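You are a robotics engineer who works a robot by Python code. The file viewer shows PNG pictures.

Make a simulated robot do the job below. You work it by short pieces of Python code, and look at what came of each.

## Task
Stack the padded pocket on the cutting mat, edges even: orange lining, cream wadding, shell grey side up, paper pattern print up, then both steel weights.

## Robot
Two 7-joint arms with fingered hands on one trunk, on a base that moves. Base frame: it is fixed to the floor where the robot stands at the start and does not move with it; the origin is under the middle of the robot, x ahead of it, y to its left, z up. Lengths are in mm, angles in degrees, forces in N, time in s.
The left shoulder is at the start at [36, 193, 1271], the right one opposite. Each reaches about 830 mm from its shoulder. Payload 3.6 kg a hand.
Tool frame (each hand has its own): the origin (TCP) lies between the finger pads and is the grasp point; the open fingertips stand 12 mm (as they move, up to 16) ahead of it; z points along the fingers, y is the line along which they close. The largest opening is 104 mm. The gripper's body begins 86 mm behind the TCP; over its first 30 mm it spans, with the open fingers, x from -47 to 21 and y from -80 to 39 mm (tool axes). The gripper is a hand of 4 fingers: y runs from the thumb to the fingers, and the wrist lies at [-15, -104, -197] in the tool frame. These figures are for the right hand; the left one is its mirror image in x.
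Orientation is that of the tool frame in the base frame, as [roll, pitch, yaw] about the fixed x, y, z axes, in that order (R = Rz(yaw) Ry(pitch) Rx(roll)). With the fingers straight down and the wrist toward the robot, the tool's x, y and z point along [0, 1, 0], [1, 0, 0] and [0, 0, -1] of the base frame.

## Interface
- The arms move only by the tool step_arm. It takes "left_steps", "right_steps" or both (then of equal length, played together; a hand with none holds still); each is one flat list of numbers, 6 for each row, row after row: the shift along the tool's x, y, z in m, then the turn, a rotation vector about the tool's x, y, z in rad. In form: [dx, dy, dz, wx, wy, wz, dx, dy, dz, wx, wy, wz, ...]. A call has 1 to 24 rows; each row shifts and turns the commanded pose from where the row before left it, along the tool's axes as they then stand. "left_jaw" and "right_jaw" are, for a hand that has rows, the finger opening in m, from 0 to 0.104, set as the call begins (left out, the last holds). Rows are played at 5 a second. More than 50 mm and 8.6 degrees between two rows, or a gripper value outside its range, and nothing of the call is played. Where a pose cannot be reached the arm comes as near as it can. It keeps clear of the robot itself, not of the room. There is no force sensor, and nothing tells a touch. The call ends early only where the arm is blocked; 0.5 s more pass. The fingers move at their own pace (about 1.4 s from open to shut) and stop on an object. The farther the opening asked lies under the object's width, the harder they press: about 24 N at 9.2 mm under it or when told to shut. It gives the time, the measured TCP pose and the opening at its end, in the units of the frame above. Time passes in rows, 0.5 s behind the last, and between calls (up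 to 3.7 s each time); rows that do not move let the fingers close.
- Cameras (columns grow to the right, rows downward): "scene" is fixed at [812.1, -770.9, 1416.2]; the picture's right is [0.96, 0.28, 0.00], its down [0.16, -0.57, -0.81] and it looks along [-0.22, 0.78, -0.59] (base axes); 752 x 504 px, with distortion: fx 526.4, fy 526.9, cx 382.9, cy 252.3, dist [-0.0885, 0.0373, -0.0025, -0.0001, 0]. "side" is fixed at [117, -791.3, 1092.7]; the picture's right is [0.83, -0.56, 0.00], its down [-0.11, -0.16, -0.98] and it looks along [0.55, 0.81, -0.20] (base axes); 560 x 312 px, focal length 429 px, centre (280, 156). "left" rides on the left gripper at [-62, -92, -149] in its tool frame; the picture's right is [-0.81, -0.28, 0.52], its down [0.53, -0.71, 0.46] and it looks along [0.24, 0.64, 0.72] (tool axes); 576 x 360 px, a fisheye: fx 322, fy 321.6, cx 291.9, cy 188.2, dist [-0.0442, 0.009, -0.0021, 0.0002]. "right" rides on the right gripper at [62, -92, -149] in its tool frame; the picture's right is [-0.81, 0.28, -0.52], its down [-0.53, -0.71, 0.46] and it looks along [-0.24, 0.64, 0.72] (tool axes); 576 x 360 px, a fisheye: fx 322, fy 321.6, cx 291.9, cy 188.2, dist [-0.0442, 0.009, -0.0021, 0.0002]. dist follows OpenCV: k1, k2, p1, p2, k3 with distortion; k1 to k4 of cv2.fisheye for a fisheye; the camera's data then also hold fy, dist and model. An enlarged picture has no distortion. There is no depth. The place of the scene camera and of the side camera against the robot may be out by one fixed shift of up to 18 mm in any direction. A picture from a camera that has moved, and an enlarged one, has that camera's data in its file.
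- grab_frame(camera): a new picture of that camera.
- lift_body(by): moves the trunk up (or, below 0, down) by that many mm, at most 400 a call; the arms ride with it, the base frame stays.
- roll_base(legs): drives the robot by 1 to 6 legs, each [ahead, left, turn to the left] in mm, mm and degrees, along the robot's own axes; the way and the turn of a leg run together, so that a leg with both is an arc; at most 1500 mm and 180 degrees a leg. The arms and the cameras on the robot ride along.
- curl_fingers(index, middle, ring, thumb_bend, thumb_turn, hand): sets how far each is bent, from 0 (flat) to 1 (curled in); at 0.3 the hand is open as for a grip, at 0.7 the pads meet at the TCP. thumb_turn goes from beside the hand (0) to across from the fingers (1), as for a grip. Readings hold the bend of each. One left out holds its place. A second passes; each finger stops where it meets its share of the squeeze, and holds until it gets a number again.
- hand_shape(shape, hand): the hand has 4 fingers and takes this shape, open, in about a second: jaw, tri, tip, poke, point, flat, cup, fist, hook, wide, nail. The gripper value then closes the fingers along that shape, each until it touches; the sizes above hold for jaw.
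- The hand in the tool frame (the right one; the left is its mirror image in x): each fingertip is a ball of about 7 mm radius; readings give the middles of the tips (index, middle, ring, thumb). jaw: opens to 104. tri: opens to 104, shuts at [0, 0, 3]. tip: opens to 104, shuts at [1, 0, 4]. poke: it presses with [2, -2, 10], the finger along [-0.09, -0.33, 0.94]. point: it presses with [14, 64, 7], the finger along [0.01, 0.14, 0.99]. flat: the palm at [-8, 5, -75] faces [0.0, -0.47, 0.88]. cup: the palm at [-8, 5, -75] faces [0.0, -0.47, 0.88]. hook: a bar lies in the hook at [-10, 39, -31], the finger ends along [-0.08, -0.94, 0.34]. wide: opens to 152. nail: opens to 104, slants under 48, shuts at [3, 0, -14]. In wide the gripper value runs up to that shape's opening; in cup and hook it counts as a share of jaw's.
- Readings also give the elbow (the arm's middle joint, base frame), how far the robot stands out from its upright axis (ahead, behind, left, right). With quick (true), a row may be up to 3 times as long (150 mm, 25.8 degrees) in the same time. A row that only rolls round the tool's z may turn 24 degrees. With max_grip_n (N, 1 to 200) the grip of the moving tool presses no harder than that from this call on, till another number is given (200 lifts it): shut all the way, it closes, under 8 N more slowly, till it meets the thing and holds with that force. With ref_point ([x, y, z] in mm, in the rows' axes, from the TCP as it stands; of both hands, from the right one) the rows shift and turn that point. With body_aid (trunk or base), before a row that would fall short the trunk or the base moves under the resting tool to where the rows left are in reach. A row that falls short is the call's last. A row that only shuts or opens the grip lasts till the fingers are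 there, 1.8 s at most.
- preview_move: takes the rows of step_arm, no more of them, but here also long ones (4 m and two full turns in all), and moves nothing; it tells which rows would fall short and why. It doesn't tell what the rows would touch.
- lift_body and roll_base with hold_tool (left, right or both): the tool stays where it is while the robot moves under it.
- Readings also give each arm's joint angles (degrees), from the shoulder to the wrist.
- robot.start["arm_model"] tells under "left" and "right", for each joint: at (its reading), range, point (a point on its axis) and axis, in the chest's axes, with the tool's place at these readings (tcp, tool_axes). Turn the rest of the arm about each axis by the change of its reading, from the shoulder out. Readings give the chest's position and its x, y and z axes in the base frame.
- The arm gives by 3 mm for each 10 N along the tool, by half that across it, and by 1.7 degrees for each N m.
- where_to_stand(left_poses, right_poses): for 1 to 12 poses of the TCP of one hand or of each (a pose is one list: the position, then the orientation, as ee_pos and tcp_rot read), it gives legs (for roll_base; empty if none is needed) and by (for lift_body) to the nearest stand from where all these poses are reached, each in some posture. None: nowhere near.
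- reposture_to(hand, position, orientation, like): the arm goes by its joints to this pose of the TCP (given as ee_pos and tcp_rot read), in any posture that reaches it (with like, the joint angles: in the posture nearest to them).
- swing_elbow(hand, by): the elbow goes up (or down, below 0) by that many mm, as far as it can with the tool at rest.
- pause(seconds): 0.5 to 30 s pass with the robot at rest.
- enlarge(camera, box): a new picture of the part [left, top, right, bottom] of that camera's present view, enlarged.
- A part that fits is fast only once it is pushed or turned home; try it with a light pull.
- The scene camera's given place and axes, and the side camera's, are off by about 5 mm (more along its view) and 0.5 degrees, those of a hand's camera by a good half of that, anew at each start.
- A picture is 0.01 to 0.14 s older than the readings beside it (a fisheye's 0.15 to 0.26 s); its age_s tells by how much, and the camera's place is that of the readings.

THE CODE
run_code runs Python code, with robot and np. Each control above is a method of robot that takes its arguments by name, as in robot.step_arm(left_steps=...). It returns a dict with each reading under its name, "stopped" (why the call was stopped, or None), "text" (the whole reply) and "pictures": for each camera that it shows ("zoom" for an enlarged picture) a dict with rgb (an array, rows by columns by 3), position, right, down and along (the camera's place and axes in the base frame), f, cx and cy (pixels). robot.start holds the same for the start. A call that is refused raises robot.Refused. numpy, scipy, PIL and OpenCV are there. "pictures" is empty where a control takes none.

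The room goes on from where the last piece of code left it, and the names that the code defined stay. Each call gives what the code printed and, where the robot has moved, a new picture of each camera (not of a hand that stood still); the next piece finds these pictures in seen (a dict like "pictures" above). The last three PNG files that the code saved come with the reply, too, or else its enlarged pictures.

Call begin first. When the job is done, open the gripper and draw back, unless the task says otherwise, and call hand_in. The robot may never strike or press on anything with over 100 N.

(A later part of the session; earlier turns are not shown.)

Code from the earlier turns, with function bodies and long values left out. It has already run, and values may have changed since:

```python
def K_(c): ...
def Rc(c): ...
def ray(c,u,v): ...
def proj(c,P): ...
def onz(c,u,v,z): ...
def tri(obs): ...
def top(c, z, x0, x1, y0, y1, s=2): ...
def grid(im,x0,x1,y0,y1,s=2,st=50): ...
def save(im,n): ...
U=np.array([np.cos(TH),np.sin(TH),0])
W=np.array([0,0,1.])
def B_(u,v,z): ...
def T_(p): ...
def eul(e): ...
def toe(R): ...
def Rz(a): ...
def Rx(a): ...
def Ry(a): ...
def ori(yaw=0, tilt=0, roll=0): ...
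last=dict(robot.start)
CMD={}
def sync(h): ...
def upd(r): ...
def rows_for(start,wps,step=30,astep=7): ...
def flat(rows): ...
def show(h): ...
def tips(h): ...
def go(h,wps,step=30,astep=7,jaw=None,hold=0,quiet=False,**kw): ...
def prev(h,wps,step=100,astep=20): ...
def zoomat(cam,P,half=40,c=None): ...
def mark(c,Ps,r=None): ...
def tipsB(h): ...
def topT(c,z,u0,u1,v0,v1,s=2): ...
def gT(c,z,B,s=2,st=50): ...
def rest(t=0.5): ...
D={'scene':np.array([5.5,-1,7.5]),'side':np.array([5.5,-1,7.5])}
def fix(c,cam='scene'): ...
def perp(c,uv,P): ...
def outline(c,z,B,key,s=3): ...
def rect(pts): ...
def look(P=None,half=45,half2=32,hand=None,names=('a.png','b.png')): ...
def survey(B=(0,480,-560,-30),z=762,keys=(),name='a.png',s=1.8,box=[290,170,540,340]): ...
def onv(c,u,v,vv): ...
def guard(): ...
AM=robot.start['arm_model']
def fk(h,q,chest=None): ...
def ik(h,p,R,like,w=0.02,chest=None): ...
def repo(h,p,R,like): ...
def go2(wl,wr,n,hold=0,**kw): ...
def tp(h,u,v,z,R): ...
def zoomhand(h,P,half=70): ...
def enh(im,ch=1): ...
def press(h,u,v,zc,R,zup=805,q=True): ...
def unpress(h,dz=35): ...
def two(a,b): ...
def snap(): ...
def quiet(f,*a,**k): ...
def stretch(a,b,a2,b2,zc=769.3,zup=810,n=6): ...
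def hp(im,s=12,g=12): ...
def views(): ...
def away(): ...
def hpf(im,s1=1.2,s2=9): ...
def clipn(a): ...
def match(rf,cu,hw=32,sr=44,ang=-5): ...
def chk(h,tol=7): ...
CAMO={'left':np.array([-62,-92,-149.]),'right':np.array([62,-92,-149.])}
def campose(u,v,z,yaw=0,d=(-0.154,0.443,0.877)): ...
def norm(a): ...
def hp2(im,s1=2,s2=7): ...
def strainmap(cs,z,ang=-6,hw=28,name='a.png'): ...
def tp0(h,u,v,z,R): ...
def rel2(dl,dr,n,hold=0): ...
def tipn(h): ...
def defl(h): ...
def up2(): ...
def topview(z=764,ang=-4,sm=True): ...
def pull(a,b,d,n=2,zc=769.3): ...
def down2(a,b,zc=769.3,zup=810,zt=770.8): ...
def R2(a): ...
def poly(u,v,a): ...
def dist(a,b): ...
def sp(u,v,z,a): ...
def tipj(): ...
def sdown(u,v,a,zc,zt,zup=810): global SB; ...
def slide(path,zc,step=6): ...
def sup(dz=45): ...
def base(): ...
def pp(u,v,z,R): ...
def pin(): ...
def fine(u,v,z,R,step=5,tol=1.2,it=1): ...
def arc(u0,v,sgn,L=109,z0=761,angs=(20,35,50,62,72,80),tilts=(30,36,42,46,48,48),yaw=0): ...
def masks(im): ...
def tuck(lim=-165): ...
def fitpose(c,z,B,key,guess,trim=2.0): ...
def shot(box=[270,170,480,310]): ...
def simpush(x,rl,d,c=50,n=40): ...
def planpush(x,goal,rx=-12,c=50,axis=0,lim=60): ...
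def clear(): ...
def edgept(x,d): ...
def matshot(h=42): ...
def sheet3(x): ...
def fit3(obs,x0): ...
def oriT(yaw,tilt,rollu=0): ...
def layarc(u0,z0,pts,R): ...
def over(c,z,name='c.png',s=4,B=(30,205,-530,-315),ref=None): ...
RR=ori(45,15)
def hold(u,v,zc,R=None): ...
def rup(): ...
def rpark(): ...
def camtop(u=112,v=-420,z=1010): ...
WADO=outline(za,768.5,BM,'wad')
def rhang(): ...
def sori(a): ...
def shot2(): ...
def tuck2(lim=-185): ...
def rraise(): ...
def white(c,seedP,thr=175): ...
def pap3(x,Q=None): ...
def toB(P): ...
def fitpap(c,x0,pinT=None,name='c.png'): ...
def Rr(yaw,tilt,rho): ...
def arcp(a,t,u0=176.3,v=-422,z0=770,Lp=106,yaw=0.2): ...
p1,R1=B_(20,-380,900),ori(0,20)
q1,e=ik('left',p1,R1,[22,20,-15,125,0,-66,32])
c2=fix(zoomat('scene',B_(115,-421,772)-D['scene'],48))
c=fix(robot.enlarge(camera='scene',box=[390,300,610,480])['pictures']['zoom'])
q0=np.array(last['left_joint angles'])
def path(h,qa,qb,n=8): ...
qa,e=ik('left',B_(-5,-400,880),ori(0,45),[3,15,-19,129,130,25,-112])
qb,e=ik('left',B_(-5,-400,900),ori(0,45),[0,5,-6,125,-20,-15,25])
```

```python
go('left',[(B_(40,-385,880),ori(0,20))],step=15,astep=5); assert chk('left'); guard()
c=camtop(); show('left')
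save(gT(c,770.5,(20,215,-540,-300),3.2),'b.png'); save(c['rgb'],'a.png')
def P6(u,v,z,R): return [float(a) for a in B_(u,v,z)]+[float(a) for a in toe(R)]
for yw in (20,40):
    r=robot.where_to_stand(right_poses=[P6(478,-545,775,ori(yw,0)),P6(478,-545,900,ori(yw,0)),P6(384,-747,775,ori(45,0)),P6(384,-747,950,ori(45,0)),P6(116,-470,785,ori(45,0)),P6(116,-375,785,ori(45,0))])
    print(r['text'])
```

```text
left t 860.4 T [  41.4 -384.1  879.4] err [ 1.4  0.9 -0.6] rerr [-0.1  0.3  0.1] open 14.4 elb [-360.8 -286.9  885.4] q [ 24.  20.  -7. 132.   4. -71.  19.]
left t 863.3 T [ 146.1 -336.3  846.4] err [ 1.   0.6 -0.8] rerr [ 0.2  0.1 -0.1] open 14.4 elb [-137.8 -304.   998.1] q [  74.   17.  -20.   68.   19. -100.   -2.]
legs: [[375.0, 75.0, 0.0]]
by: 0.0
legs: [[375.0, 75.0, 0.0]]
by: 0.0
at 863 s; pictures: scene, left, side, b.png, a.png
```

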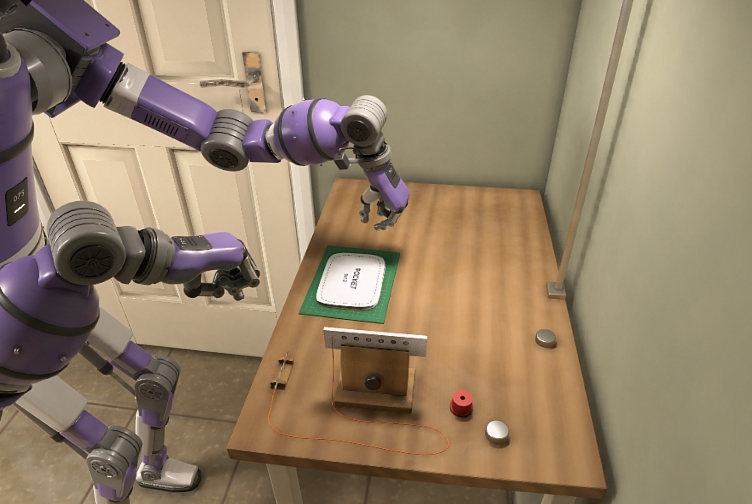

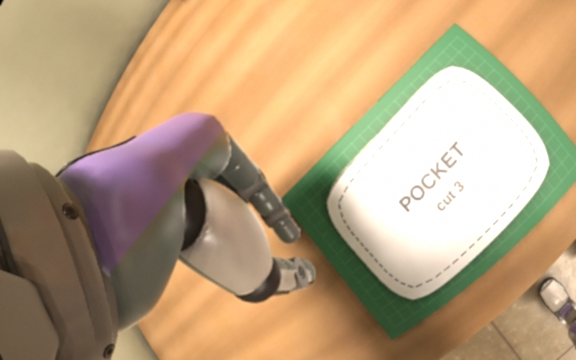

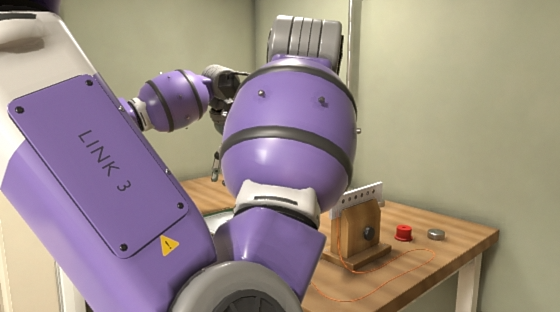

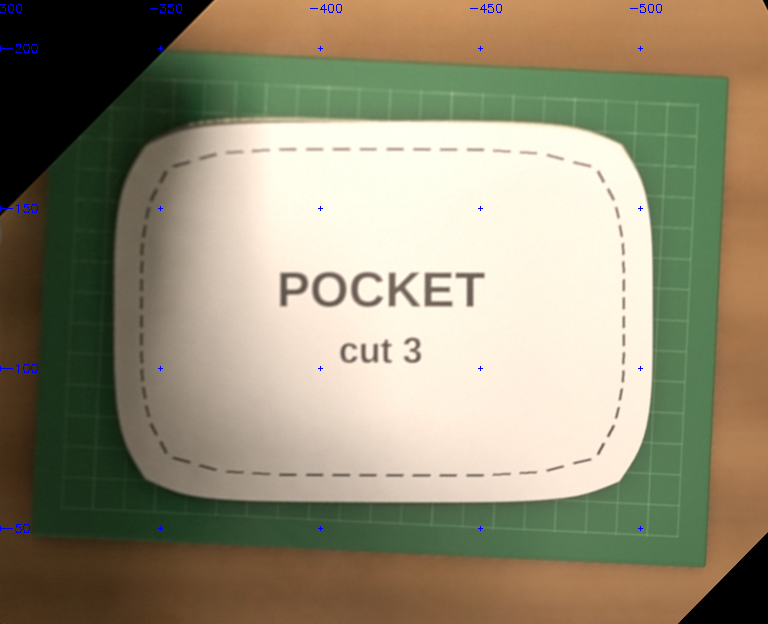

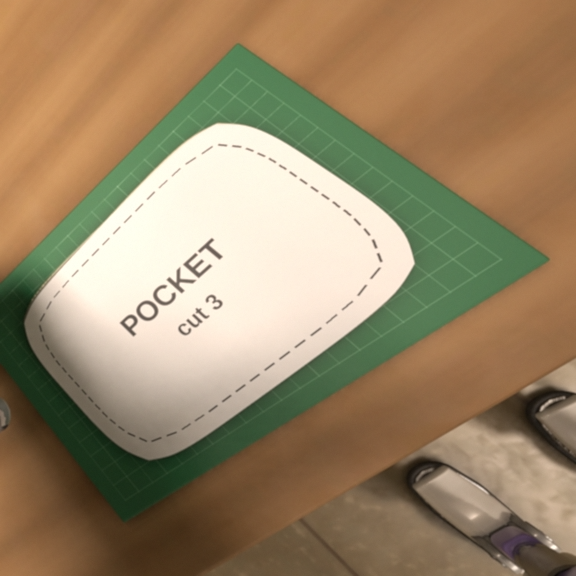

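```python
cp,C=np.array(last['chest position']),np.array(last['chest axes']).T
for du in (230,260):
    ch=(cp+U*du,C); print('du',du)
    for h,(u,v,z),yw,like in [('left',(478,-545,777),-20,[80,15,-20,50,20,-70,0]),('left',(478,-545,860),-20,[80,15,-20,50,20,-70,0]),
                             ('right',(384,-747,777),40,[80,15,-20,50,20,-70,0]),('right',(384,-747,940),40,[80,15,-20,50,20,-70,0]),('right',(384,-747,777),20,[80,15,-20,50,20,-70,0])]:
        q,e=ik(h,B_(u,v,z),ori(yw,0),like,chest=ch); p,R,pts=fk(h,q,ch)
        print(h,z,yw,np.round(q),round(e,1),'sh',T_(pts[1]),'el',T_(pts[3]),'wr',T_(pts[5]),'cam',T_(p+R@CAMO[h]))
upd(robot.hand_shape(shape='tri',hand='left')); upd(robot.hand_shape(shape='tri',hand='right'))
for j in (60,48,35):
    go('left',[],jaw=j,hold=5,max_grip_n=15,quiet=True); print(j,last['left_opening'],last['left_fingertips'])
```

```text
du 230
left 777 -20 [ 78.  -3. -25.  41.  19. -52.  -2.] 0.0 sh [-148.4 -386.2 1182.2] el [ 109.2 -413.  1005.9] wr [ 385.  -495.2  974.3] cam [ 370.3 -571.8  926. ]
left 860 -20 [ 80.  -0. -26.  55.  20. -67.   2.] 0.0 sh [-148.4 -386.2 1182.2] el [ 115.3 -399.3 1013.6] wr [ 385.  -495.2 1057.3] cam [ 370.3 -571.8 1009. ]
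right 777 40 [ 59.  21. -19.  76.  45. -68. -29.] 0.0 sh [-149.  -771.4 1182.2] el [  29.6 -873.6  945.9] wr [ 313.7 -825.5  974.3] cam [ 273.7 -758.6  926. ]
right 940 40 [ 71.  23. -16.  89.  48. -90. -18.] 0.0 sh [-149.  -771.4 1182.2] el [  71.2 -887.1  991.6] wr [ 313.7 -825.5 1137.3] cam [ 273.7 -758.6 1089. ]
right 777 20 [ 55.  20. -20.  83.  29. -67.  -3.] 0.0 sh [-149.  -771.4 1182.2] el [  13.4 -866.9  931.8] wr [ 291.1 -796.7  974.3] cam [ 276.4 -720.2  926. ]
du 260
left 777 -20 [ 70.   1. -27.  57.  17. -59.   2.] 0.0 sh [-118.4 -386.2 1182.2] el [ 113.4 -394.8  971.7] wr [ 385.  -495.2  974.3] cam [ 370.3 -571.8  926. ]
left 860 -20 [ 74.   3. -27.  68.  19. -73.   5.] 0.0 sh [-118.4 -386.2 1182.2] el [ 126.5 -385.5  986.8] wr [ 385.  -495.2 1057.3] cam [ 370.4 -571.8 1009. ]
right 777 40 [ 53.  24. -20.  85.  46. -69. -25.] 0.0 sh [-119.  -771.4 1182.2] el [  34.1 -890.2  935.9] wr [ 313.7 -825.5  974.3] cam [ 273.7 -758.6  926. ]
right 940 40 [ 66.  26. -16.  98.  49. -92. -14.] 0.0 sh [-119.  -771.4 1182.2] el [  82.5 -900.6  979.9] wr [ 313.7 -825.5 1137.3] cam [ 273.7 -758.6 1089. ]
right 777 20 [ 49.  22. -20.  92.  28. -69.  -1.] 0.0 sh [-119.  -771.4 1182.2] el [  18.3 -878.4  921.7] wr [ 291.1 -796.7  974.3] cam [ 276.4 -720.2  926. ]
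60 60.6 [[-9.1, 37.2, 4.0], [9.2, 36.8, 3.5], [25.4, -6.7, -55.1], [-0.1, -38.2, 3.4]]
48 47.1 [[-8.5, 31.4, 4.6], [9.4, 29.8, 4.0], [25.4, -6.7, -55.1], [0.2, -32.1, 2.3]]
35 33.0 [[-8.5, 23.8, 3.9], [9.1, 23.0, 4.1], [25.4, -6.7, -55.1], [-0.1, -24.5, 3.5]]
at 871 s; pictures: scene, right, left, side
```

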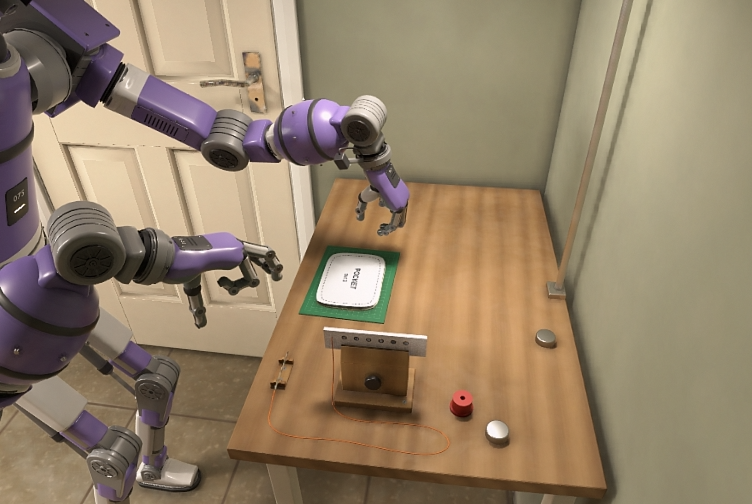

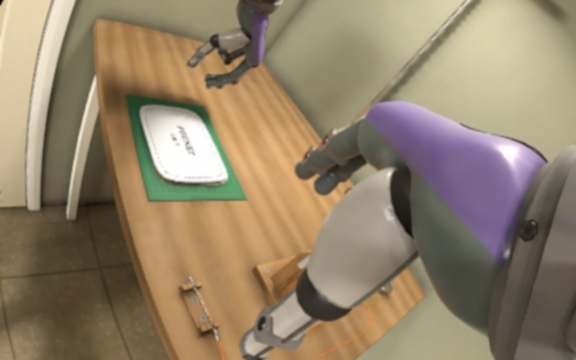

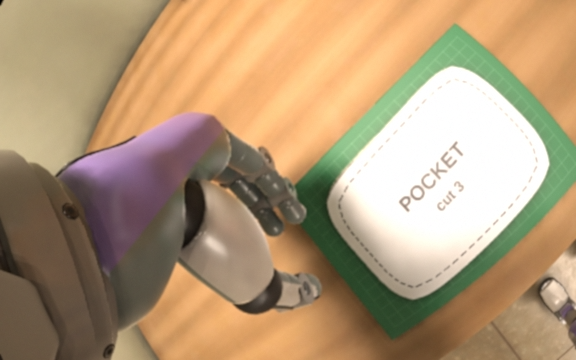

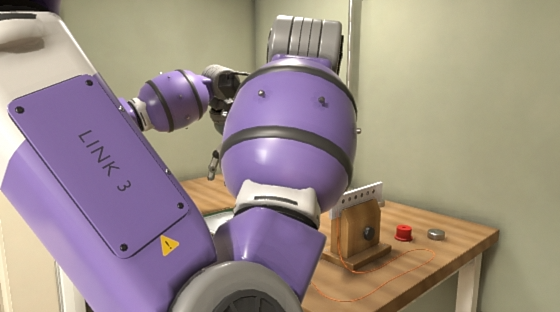

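```python
go('left',[(B_(160,-400,880),ori(-20,0))],step=15,astep=5,jaw=56); assert chk('left'); guard()
go('right',[(B_(70,-780,965),ori(45,8))],step=15,astep=5,jaw=56,max_grip_n=15); assert chk('right')
print(tips('right'))
upd(robot.roll_base(legs=[[243,0,0]])); print(last['stopped']); sync('left'); sync('right'); base(); show('left'); show('right')
```

```text
left t 874.5 T [ 161.9 -400.5  881.2] err [ 1.9 -0.5  1.2] rerr [ 0.1 -0.  -0.3] open 54.0 elb [-188.4 -302.2  952.9] q [ 61.  17. -12.  92.  28. -85.  -5.]
right t 876.5 T [  70.7 -780.1  965. ] err [ 0.7 -0.1  0. ] rerr [ 0.   0.  -0.1] open 55.5 elb [-233.5 -951.9  972.6] q [ 55.  36.  -6. 112.  64. -88. -17.]
[[  89.9 -749.4  965.8]
 [ 102.1 -761.7  965.7]
 [  78.1 -808.4 1018.6]
 [  46.  -805.4  956.8]]
None
base [-202.1 -584.5    0. ] 9.1 [-415.0, 121.0] [-153.7 -580.2 1191.9]
left t 878.6 T [ 403.8 -401.7  880.9] err [0. 0. 0.] rerr [0. 0. 0.] open 54.0 elb [  52.7 -302.2  950.5] q [ 61.  17. -12.  92.  28. -85.  -5.]
right t 878.6 T [ 312.4 -779.   963. ] err [0. 0. 0.] rerr [0. 0. 0.] open 55.8 elb [  10.1 -952.5  971.6] q [ 55.  36.  -6. 112.  64. -88. -17.]
at 879 s; pictures: scene, right, left, side
```

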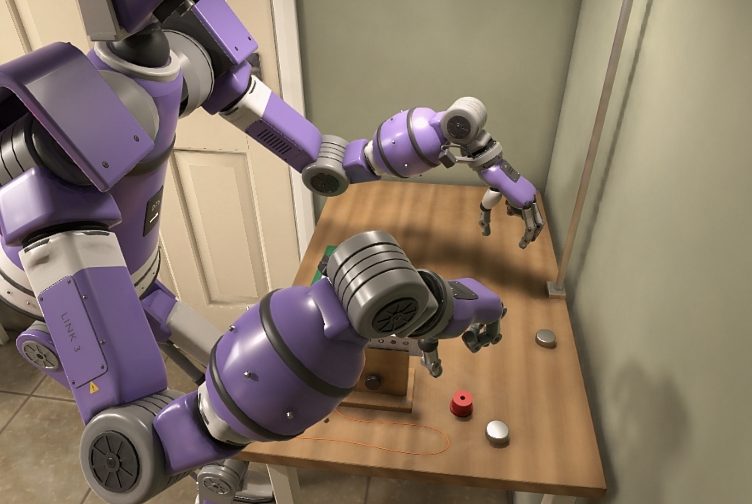

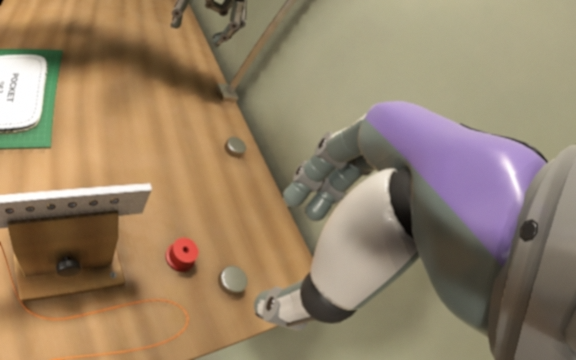

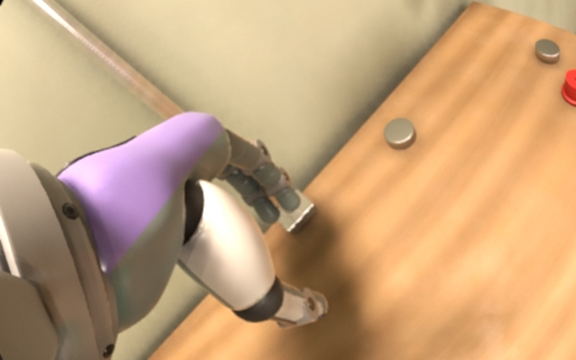

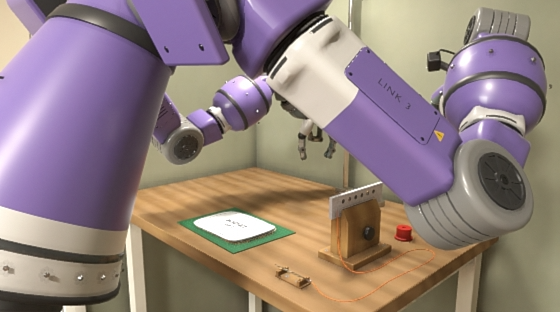

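```python
cs=fix(robot.enlarge(camera='scene',box=[500,90,620,210])['pictures']['zoom']); save(cs['rgb'],'a.png')
cd=fix(robot.enlarge(camera='side',box=[215,130,305,180])['pictures']['zoom'],'side'); save(cd['rgb'],'b.png')
go('left',[(B_(450,-520,850),ori(-20,0))],step=12,hold=2); assert chk('left'); rest(0.5)
ch=zoomhand('left',B_(478,-545,775),60); save(gT(ch,775,(430,560,-610,-480),5,st=10),'c.png')
```

```text
left t 881.3 T [ 449.6 -519.1  850. ] err [-0.4  0.9  0. ] rerr [ 0.2  0.1 -0.2] open 54.0 elb [  98.5 -351.6  978. ] q [ 72.   9. -31.  73.  24. -72.   8.]
at 882 s; pictures: scene, left, side, a.png, b.png, c.png
```

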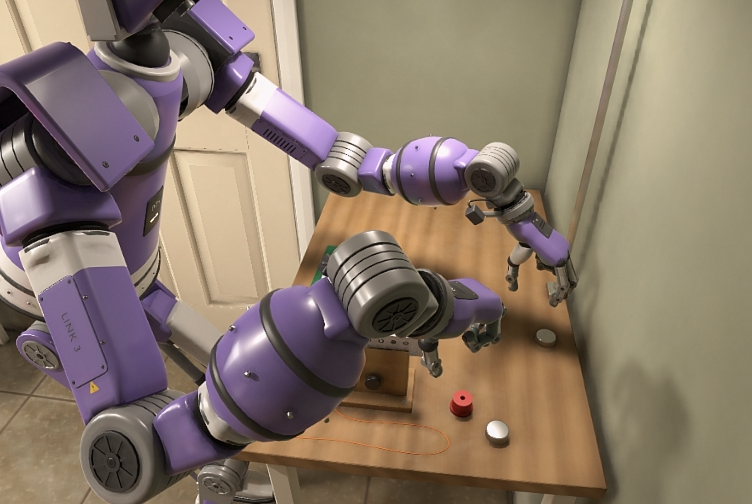

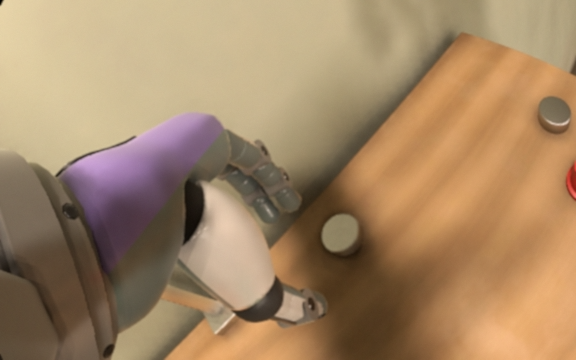

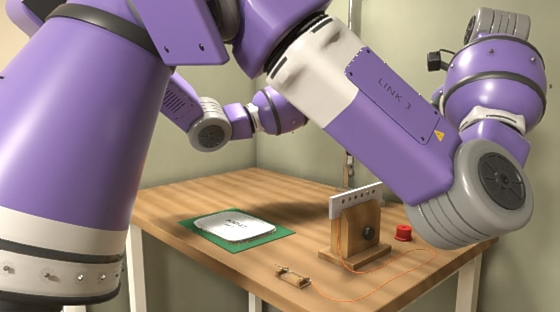

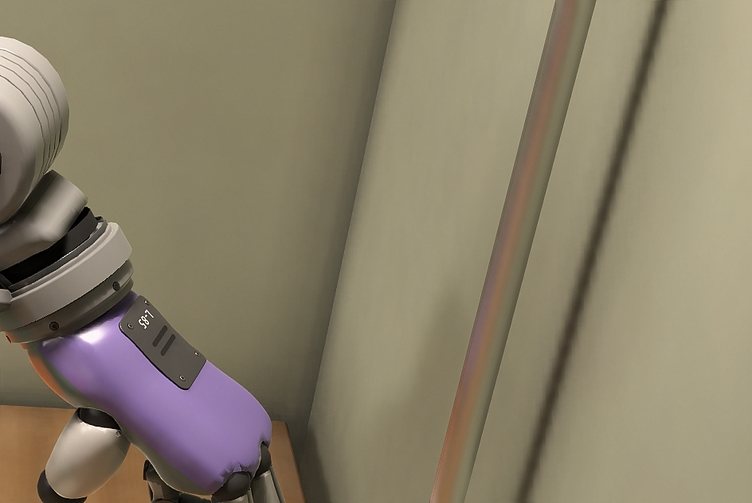

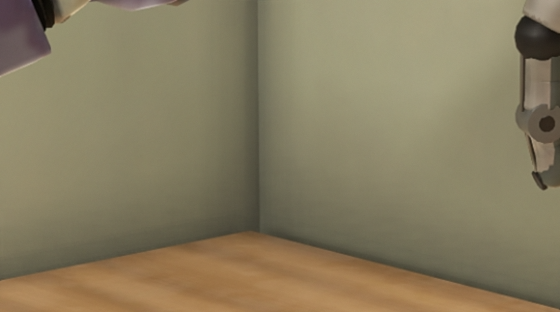

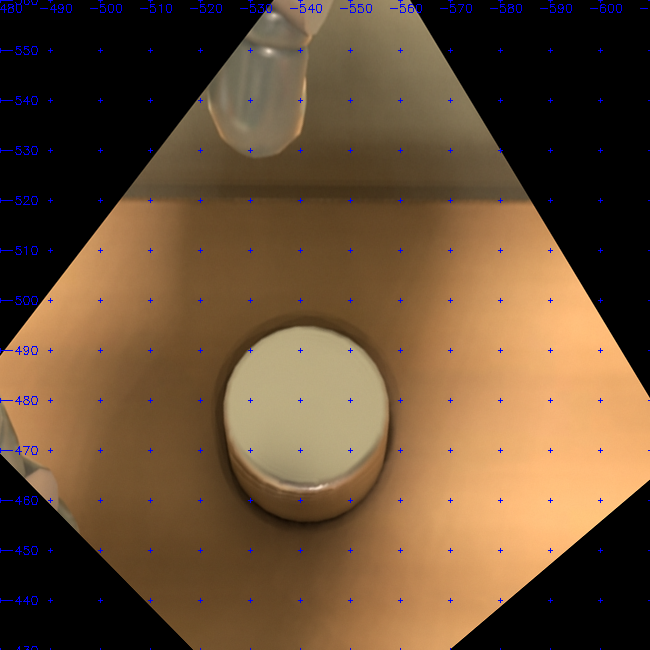

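```python
def pl(c,a,b):
    n=np.cross(ray(c,*a),ray(c,*b)); return n,n@np.array(c['position'])
n1,d1=pl(cs,(397,0),(308,430)); n2,d2=pl(cd,(257,0),(259,225))
P=np.linalg.solve(np.array([n1,n2,[0,0,1]]),[d1,d2,850]); print('corner',T_(P))
RW=ori(-12,0)
go('left',[(B_(476,-543,800),RW)],step=8,jaw=50,hold=2); assert chk('left'); rest(0.5)
print(tips('left'))
ch=zoomhand('left',B_(478,-543,775),75); save(ch['rgb'],'c.png')
save(fix(zoomat('scene',B_(478,-543,810)-D['scene'],50))['rgb'],'a.png')
save(gT(ch,775,(430,560,-610,-480),5,st=10),'b.png')
```

```text
corner [552.3  17.5 850. ]
left t 884.0 T [ 475.3 -542.2  799.1] err [-0.7  0.8 -0.9] rerr [0.1 0.  0.2] open 50.2 elb [ 108. -396.  989.] q [ 74.   2. -33.  56.  16. -61.  15.]
[[ 504.5 -558.1  795.2]
 [ 508.4 -540.5  795. ]
 [ 474.3 -516.2  854.2]
 [ 443.6 -535.   796.3]]
at 885 s; pictures: scene, left, side, c.png, a.png, b.png
```

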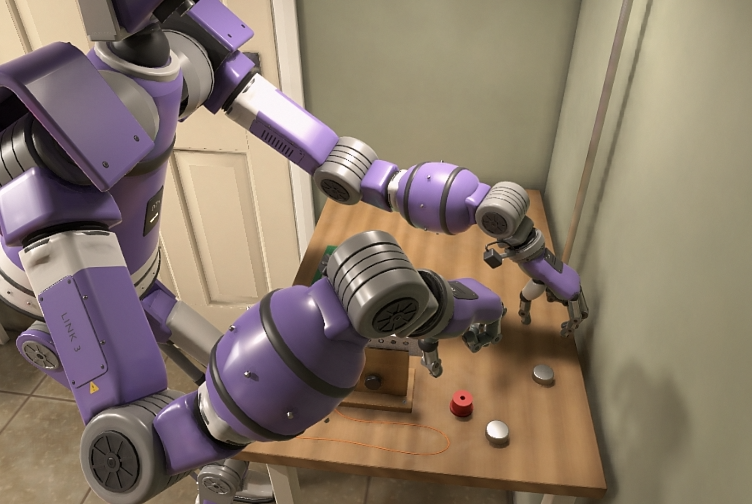

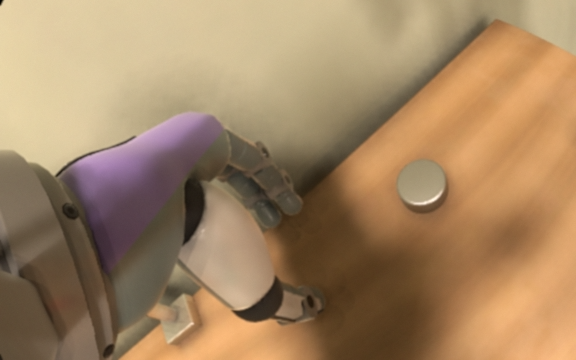

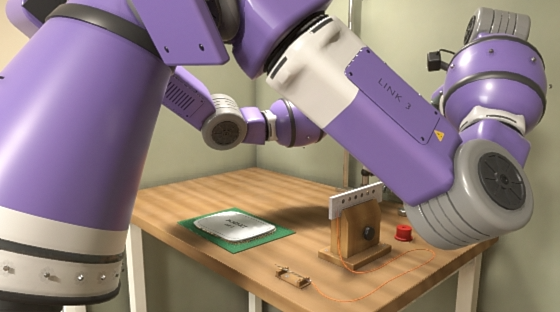

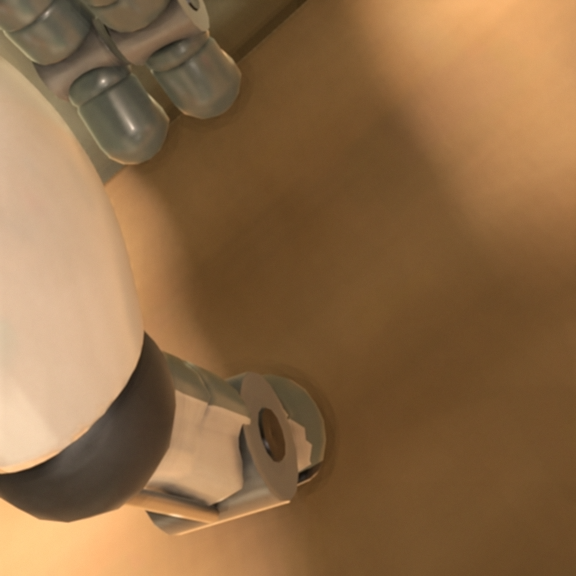

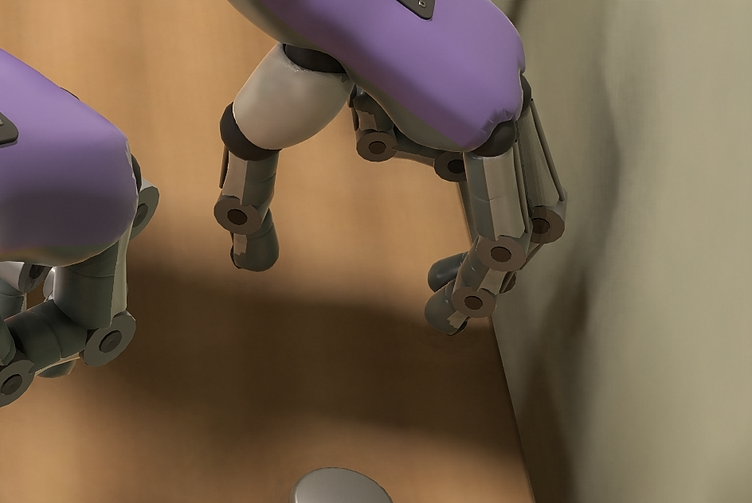

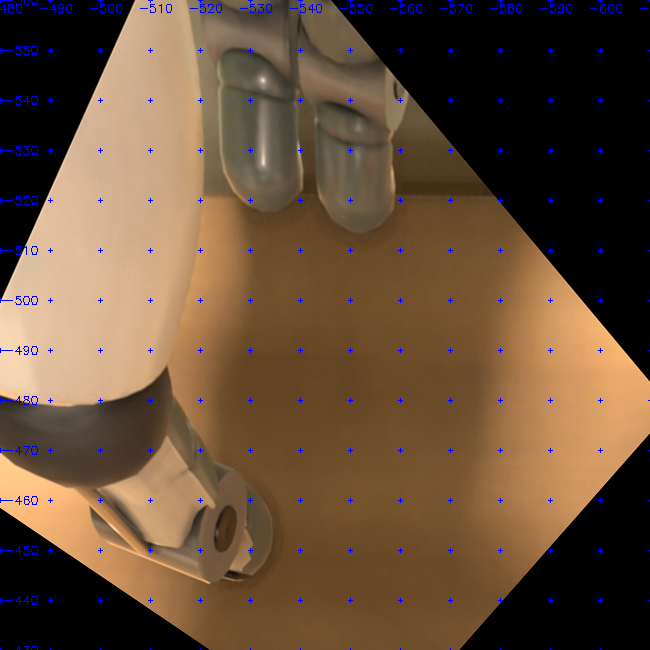

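```python
go('left',[(B_(455,-560,850),RW)],step=10,hold=2); assert chk('left')
for k in range(2):
    rest(1.0)
    c=fix(robot.enlarge(camera='scene',box=[430,320,610,470])['pictures']['zoom'])
    save(gT(c,775,(300,560,-800,-500),2.8,st=20),'ab'[k]+'.png')
ch=zoomhand('left',B_(460,-625,775),60); save(gT(ch,775,(400,530,-690,-560),5,st=10),'c.png')
```

```text
left t 886.2 T [ 453.3 -559.5  850.4] err [-1.7  0.5  0.4] rerr [ 0.1  0.2 -0.2] open 50.2 elb [ 104.9 -388.5  983. ] q [ 73.   2. -33.  69.  14. -73.  19.]
at 888 s; pictures: scene, left, side, a.png, b.png, c.png
```

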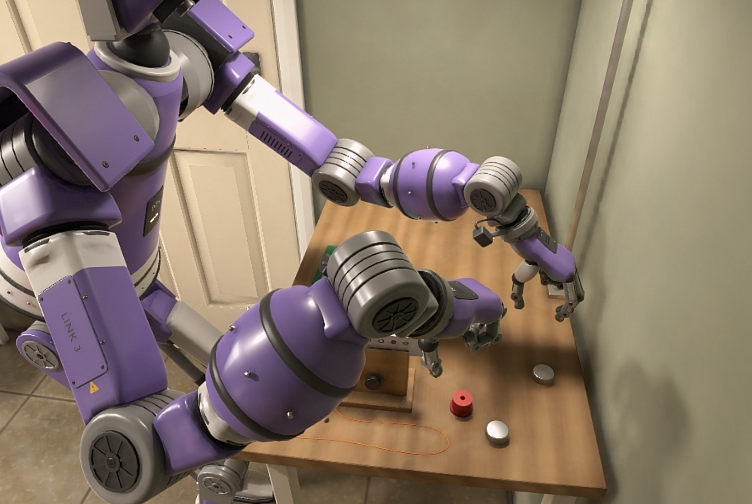

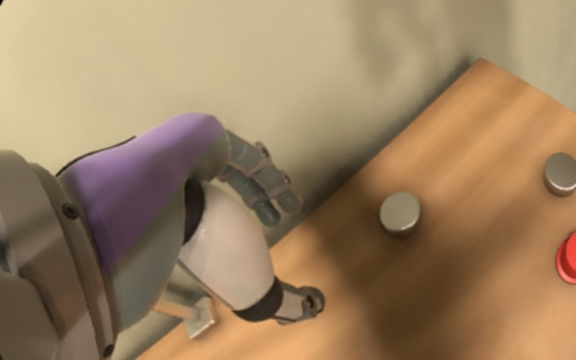

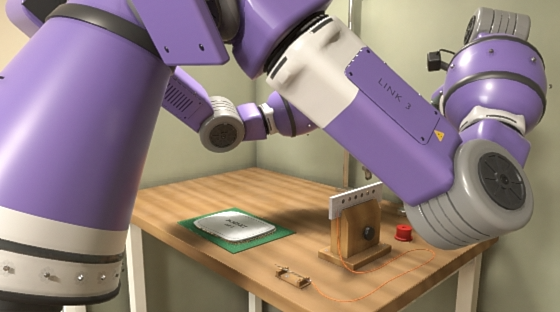

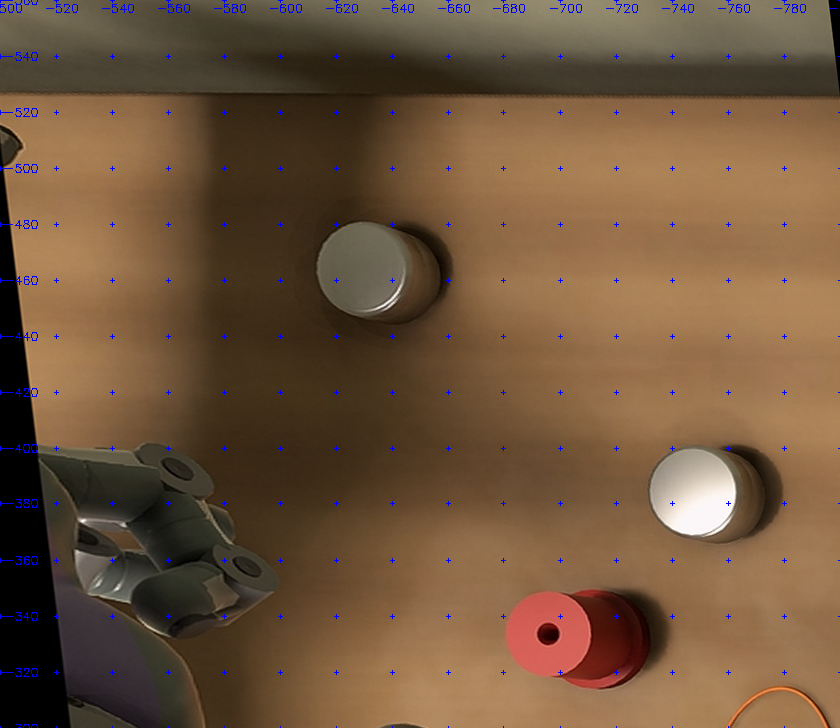

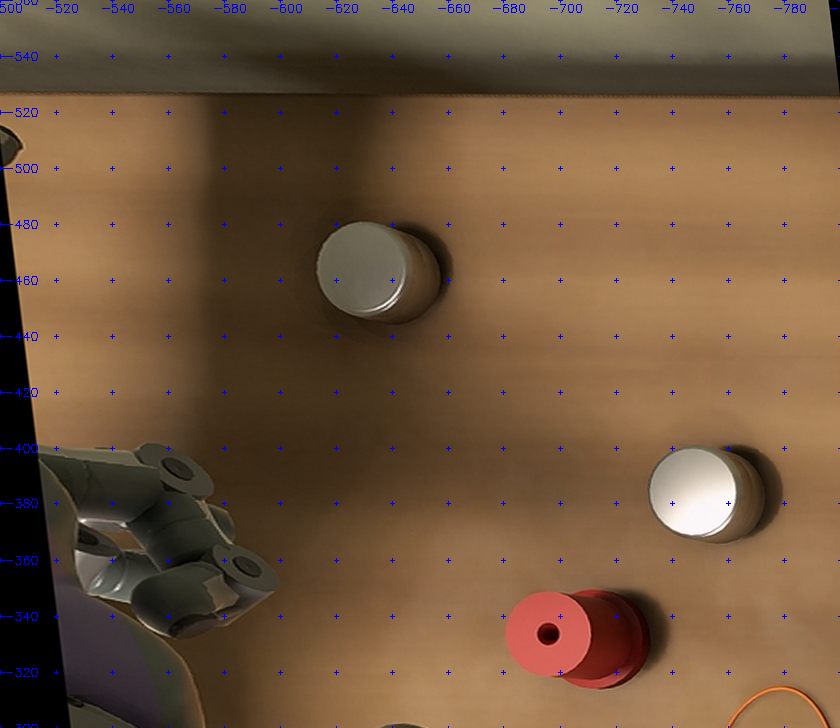

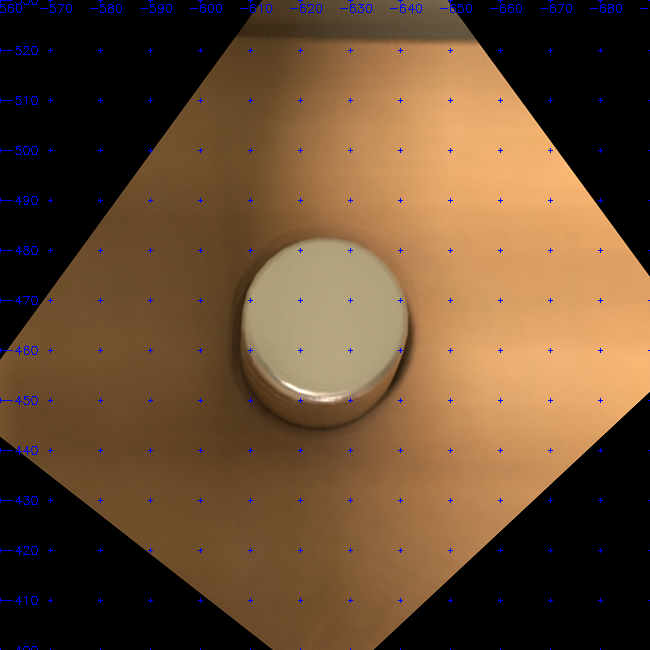

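```python
go('right',[(B_(290,-850,970),ori(45,8))],step=15); assert chk('right')
RW=ori(-22,0)
go('left',[(B_(464,-626,840),RW)],step=12,hold=1); assert chk('left')
go('left',[(B_(465,-626.5,800),RW)],step=6,hold=2); assert chk('left'); rest(0.5)
print(tips('left'))
ch=zoomhand('left',B_(465,-627,775),75); save(ch['rgb'],'c.png')
save(fix(zoomat('scene',B_(465,-627,795)-D['scene'],50))['rgb'],'a.png')
save(gT(ch,775,(400,530,-690,-560),5,st=10),'b.png')
```

```text
right t 889.6 T [ 290.3 -851.2  972.3] err [ 0.3 -1.2  2.3] rerr [-0.2  0.  -0.3] open 55.8 elb [ -23.1 -988.9  985.8] q [ 49.  43.   5. 110.  73. -89. -24.]
left t 891.4 T [ 463.5 -625.3  839.7] err [-0.5  0.7 -0.3] rerr [-0.1  0.2 -0.1] open 50.2 elb [ 124.8 -424.7 1014. ] q [ 80.  -3. -40.  54.  22. -63.  14.]
left t 893.3 T [ 462.9 -625.3  798.8] err [-2.1  1.2 -1.2] rerr [-0.1  0.1 -0.1] open 50.2 elb [ 128.1 -418.  1017. ] q [ 82.  -2. -50.  47.  27. -54.  17.]
[[ 491.5 -646.3  796.7]
 [ 498.3 -629.6  796.5]
 [ 468.5 -599.8  855.5]
 [ 435.4 -613.2  797.4]]
at 894 s; pictures: scene, right, left, side, c.png, a.png, b.png
```

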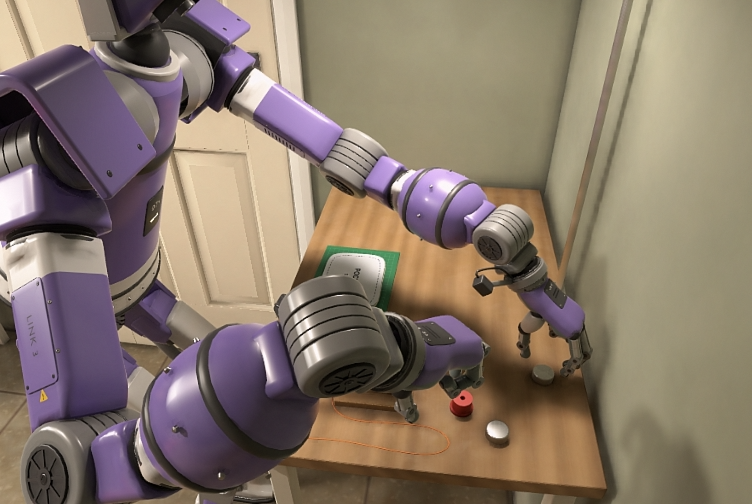

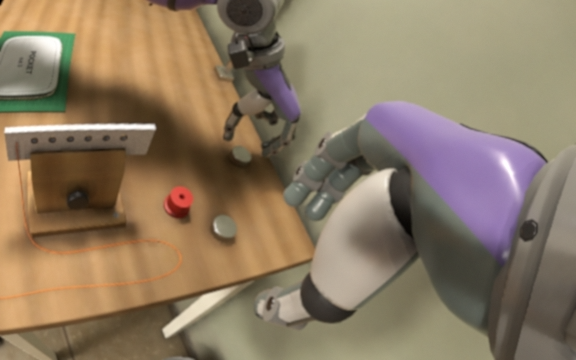

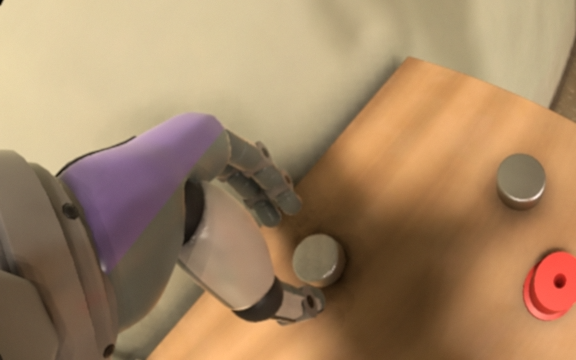

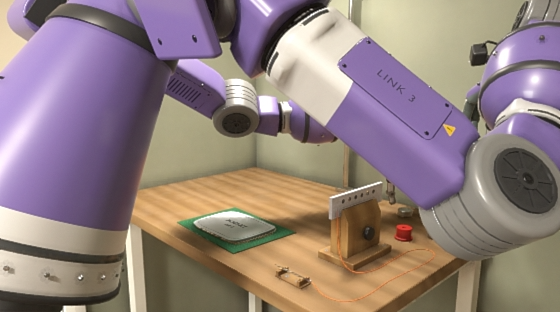

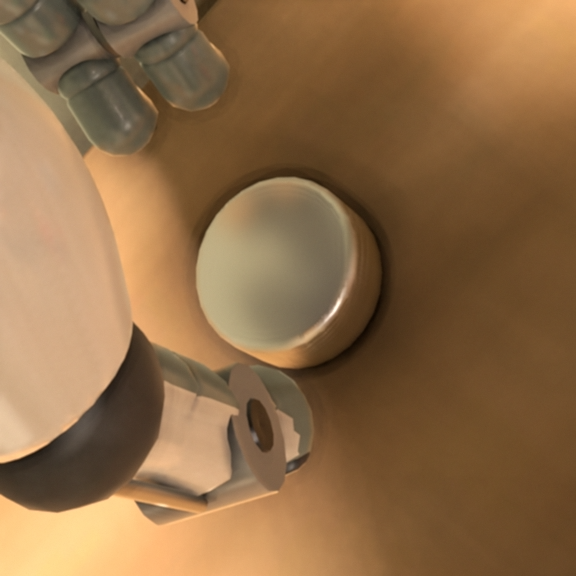

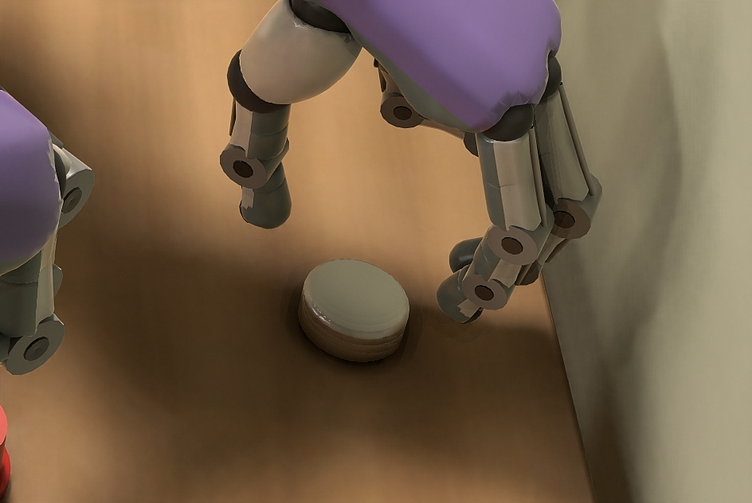

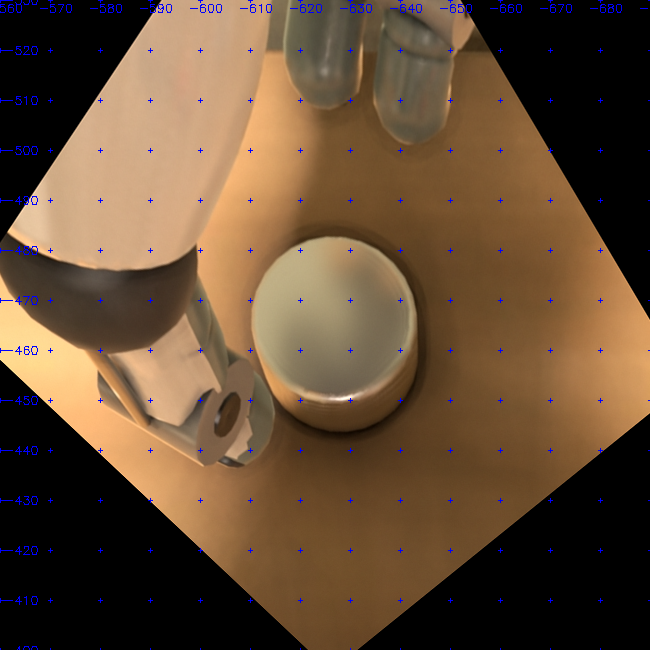

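```python
go('left',[(B_(465.5,-627,781),RW)],step=4,hold=1,quiet=True); assert chk('left')
dz=769.7-tips('left')[[0,1,3],2].mean()
go('left',[(CMD['left'][0]+W*dz,RW)],step=2,hold=1,quiet=True); assert chk('left'); print(tips('left'))
go('left',[],jaw=20,hold=8,max_grip_n=15); print(tips('left'))
TL0=tips('left').copy(); ZL0=T_(last['left_ee_pos'])[2]
p=CMD['left'][0]
go('left',[(p+W*10,RW)],step=3,quiet=True); go('left',[(p+W*50,RW)],step=8,hold=2); assert chk('left'); rest(0.5)
ch=zoomhand('left',np.array(last['left_ee_pos']),75); save(ch['rgb'],'c.png')
save(fix(zoomat('scene',np.array(last['left_ee_pos'])-D['scene'],40))['rgb'],'a.png')
```

```text
[[ 491.7 -646.2  768.8]
 [ 498.5 -629.5  768.6]
 [ 468.7 -599.7  827.6]
 [ 435.6 -613.2  769.5]]
left t 898.8 T [ 465.9 -625.7  772.5] err [ 0.4  1.3 -0.2] rerr [-0.2  0.1 -0.1] open 27.2 elb [ 131.8 -420.7 1028.2] q [ 85.  -2. -62.  41.  36. -47.  21.]
[[ 480.8 -641.6  768. ]
 [ 486.5 -624.2  769.5]
 [ 470.5 -601.4  837.5]
 [ 446.  -618.4  770.3]]
left t 901.5 T [ 466.2 -626.5  821.5] err [ 0.7  0.5 -1.2] rerr [-0.2  0.2 -0.1] open 27.1 elb [ 140.7 -400.5 1036. ] q [ 87.   2. -60.  51.  36. -56.  24.]
at 902 s; pictures: scene, left, side, c.png, a.png
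```

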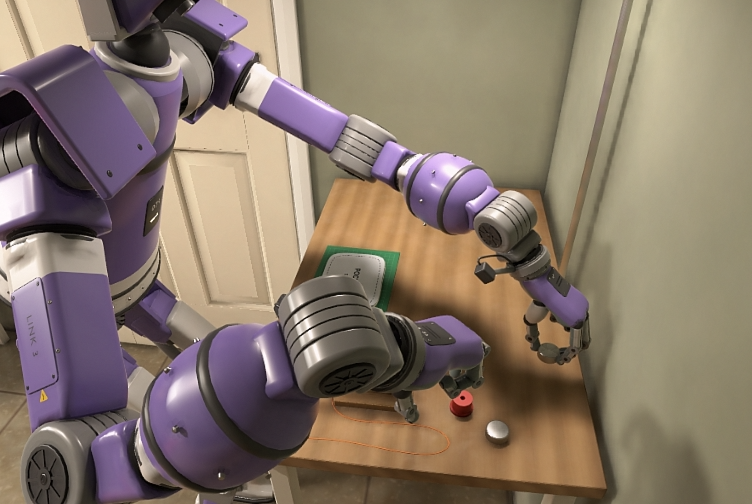

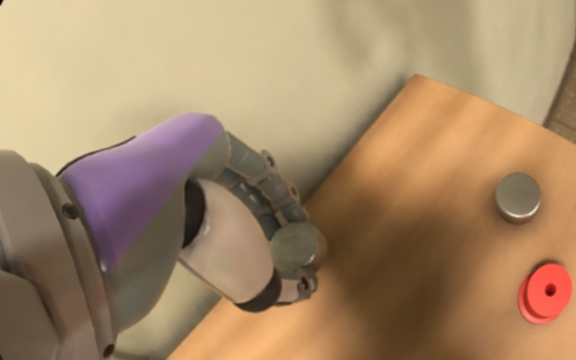

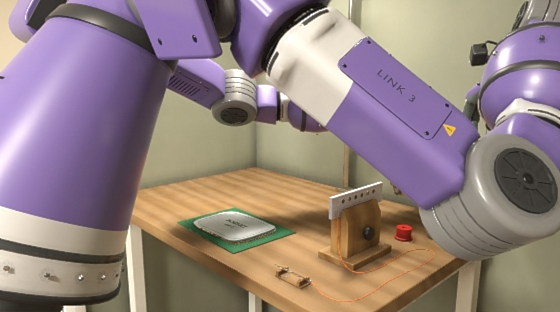

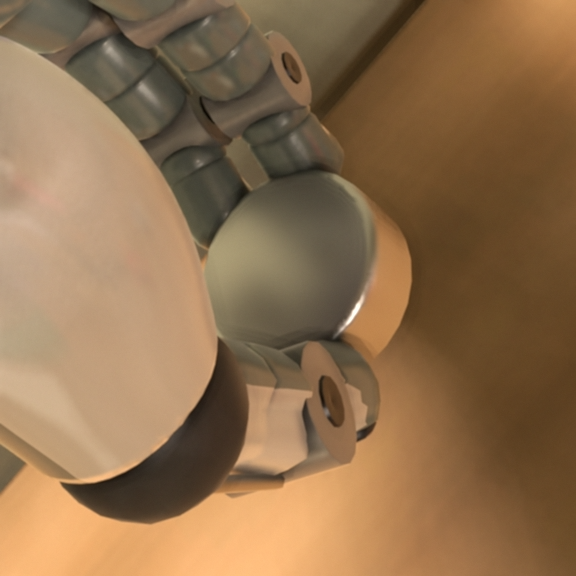

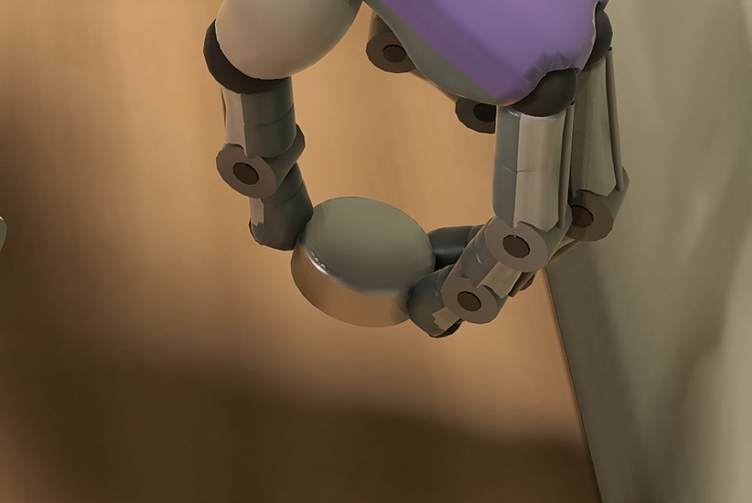

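```python
go('left',[(B_(430,-520,860),RW),(B_(400,-400,870),ori(-15,0))],step=12); assert chk('left'); guard()
RW2=ori(50,0)
go('right',[(B_(380,-770,920),RW2)],step=12,jaw=50); assert chk('right')
go('right',[(B_(384.5,-747,840),RW2)],step=10,quiet=True); assert chk('right')
go('right',[(B_(384.5,-747,802),RW2)],step=6,hold=2); assert chk('right'); rest(0.5)
print(tips('right'))
ch=zoomhand('right',B_(385,-747,775),75); save(ch['rgb'],'c.png')
save(gT(ch,775,(320,450,-810,-680),5,st=10),'b.png')
```

```text
left t 906.6 T [ 398.7 -399.3  867.9] err [-1.3  0.7 -2.1] rerr [ 0.  -0.1  0.1] open 27.6 elb [  62.2 -196.2 1035.1] q [ 76.  42. -52.  93.  46. -65.  26.]
right t 909.3 T [ 381.5 -769.5  921.8] err [1.5 0.5 1.8] rerr [-0.2  0.  -0.1] open 50.1 elb [  67.2 -918.   992.9] q [ 69.  30. -19.  87.  60. -87. -28.]
right t 913.3 T [ 384.5 -746.7  803.2] err [-0.   0.3  1.2] rerr [-0.2  0.  -0.2] open 50.1 elb [  48.4 -894.4  960.5] q [ 61.  25. -22.  77.  55. -72. -37.]
[[ 398.8 -716.9  799.7]
 [ 411.1 -727.   799. ]
 [ 399.  -768.3  859.8]
 [ 363.1 -772.1  799.5]]
at 914 s; pictures: scene, right, left, side, c.png, b.png
```

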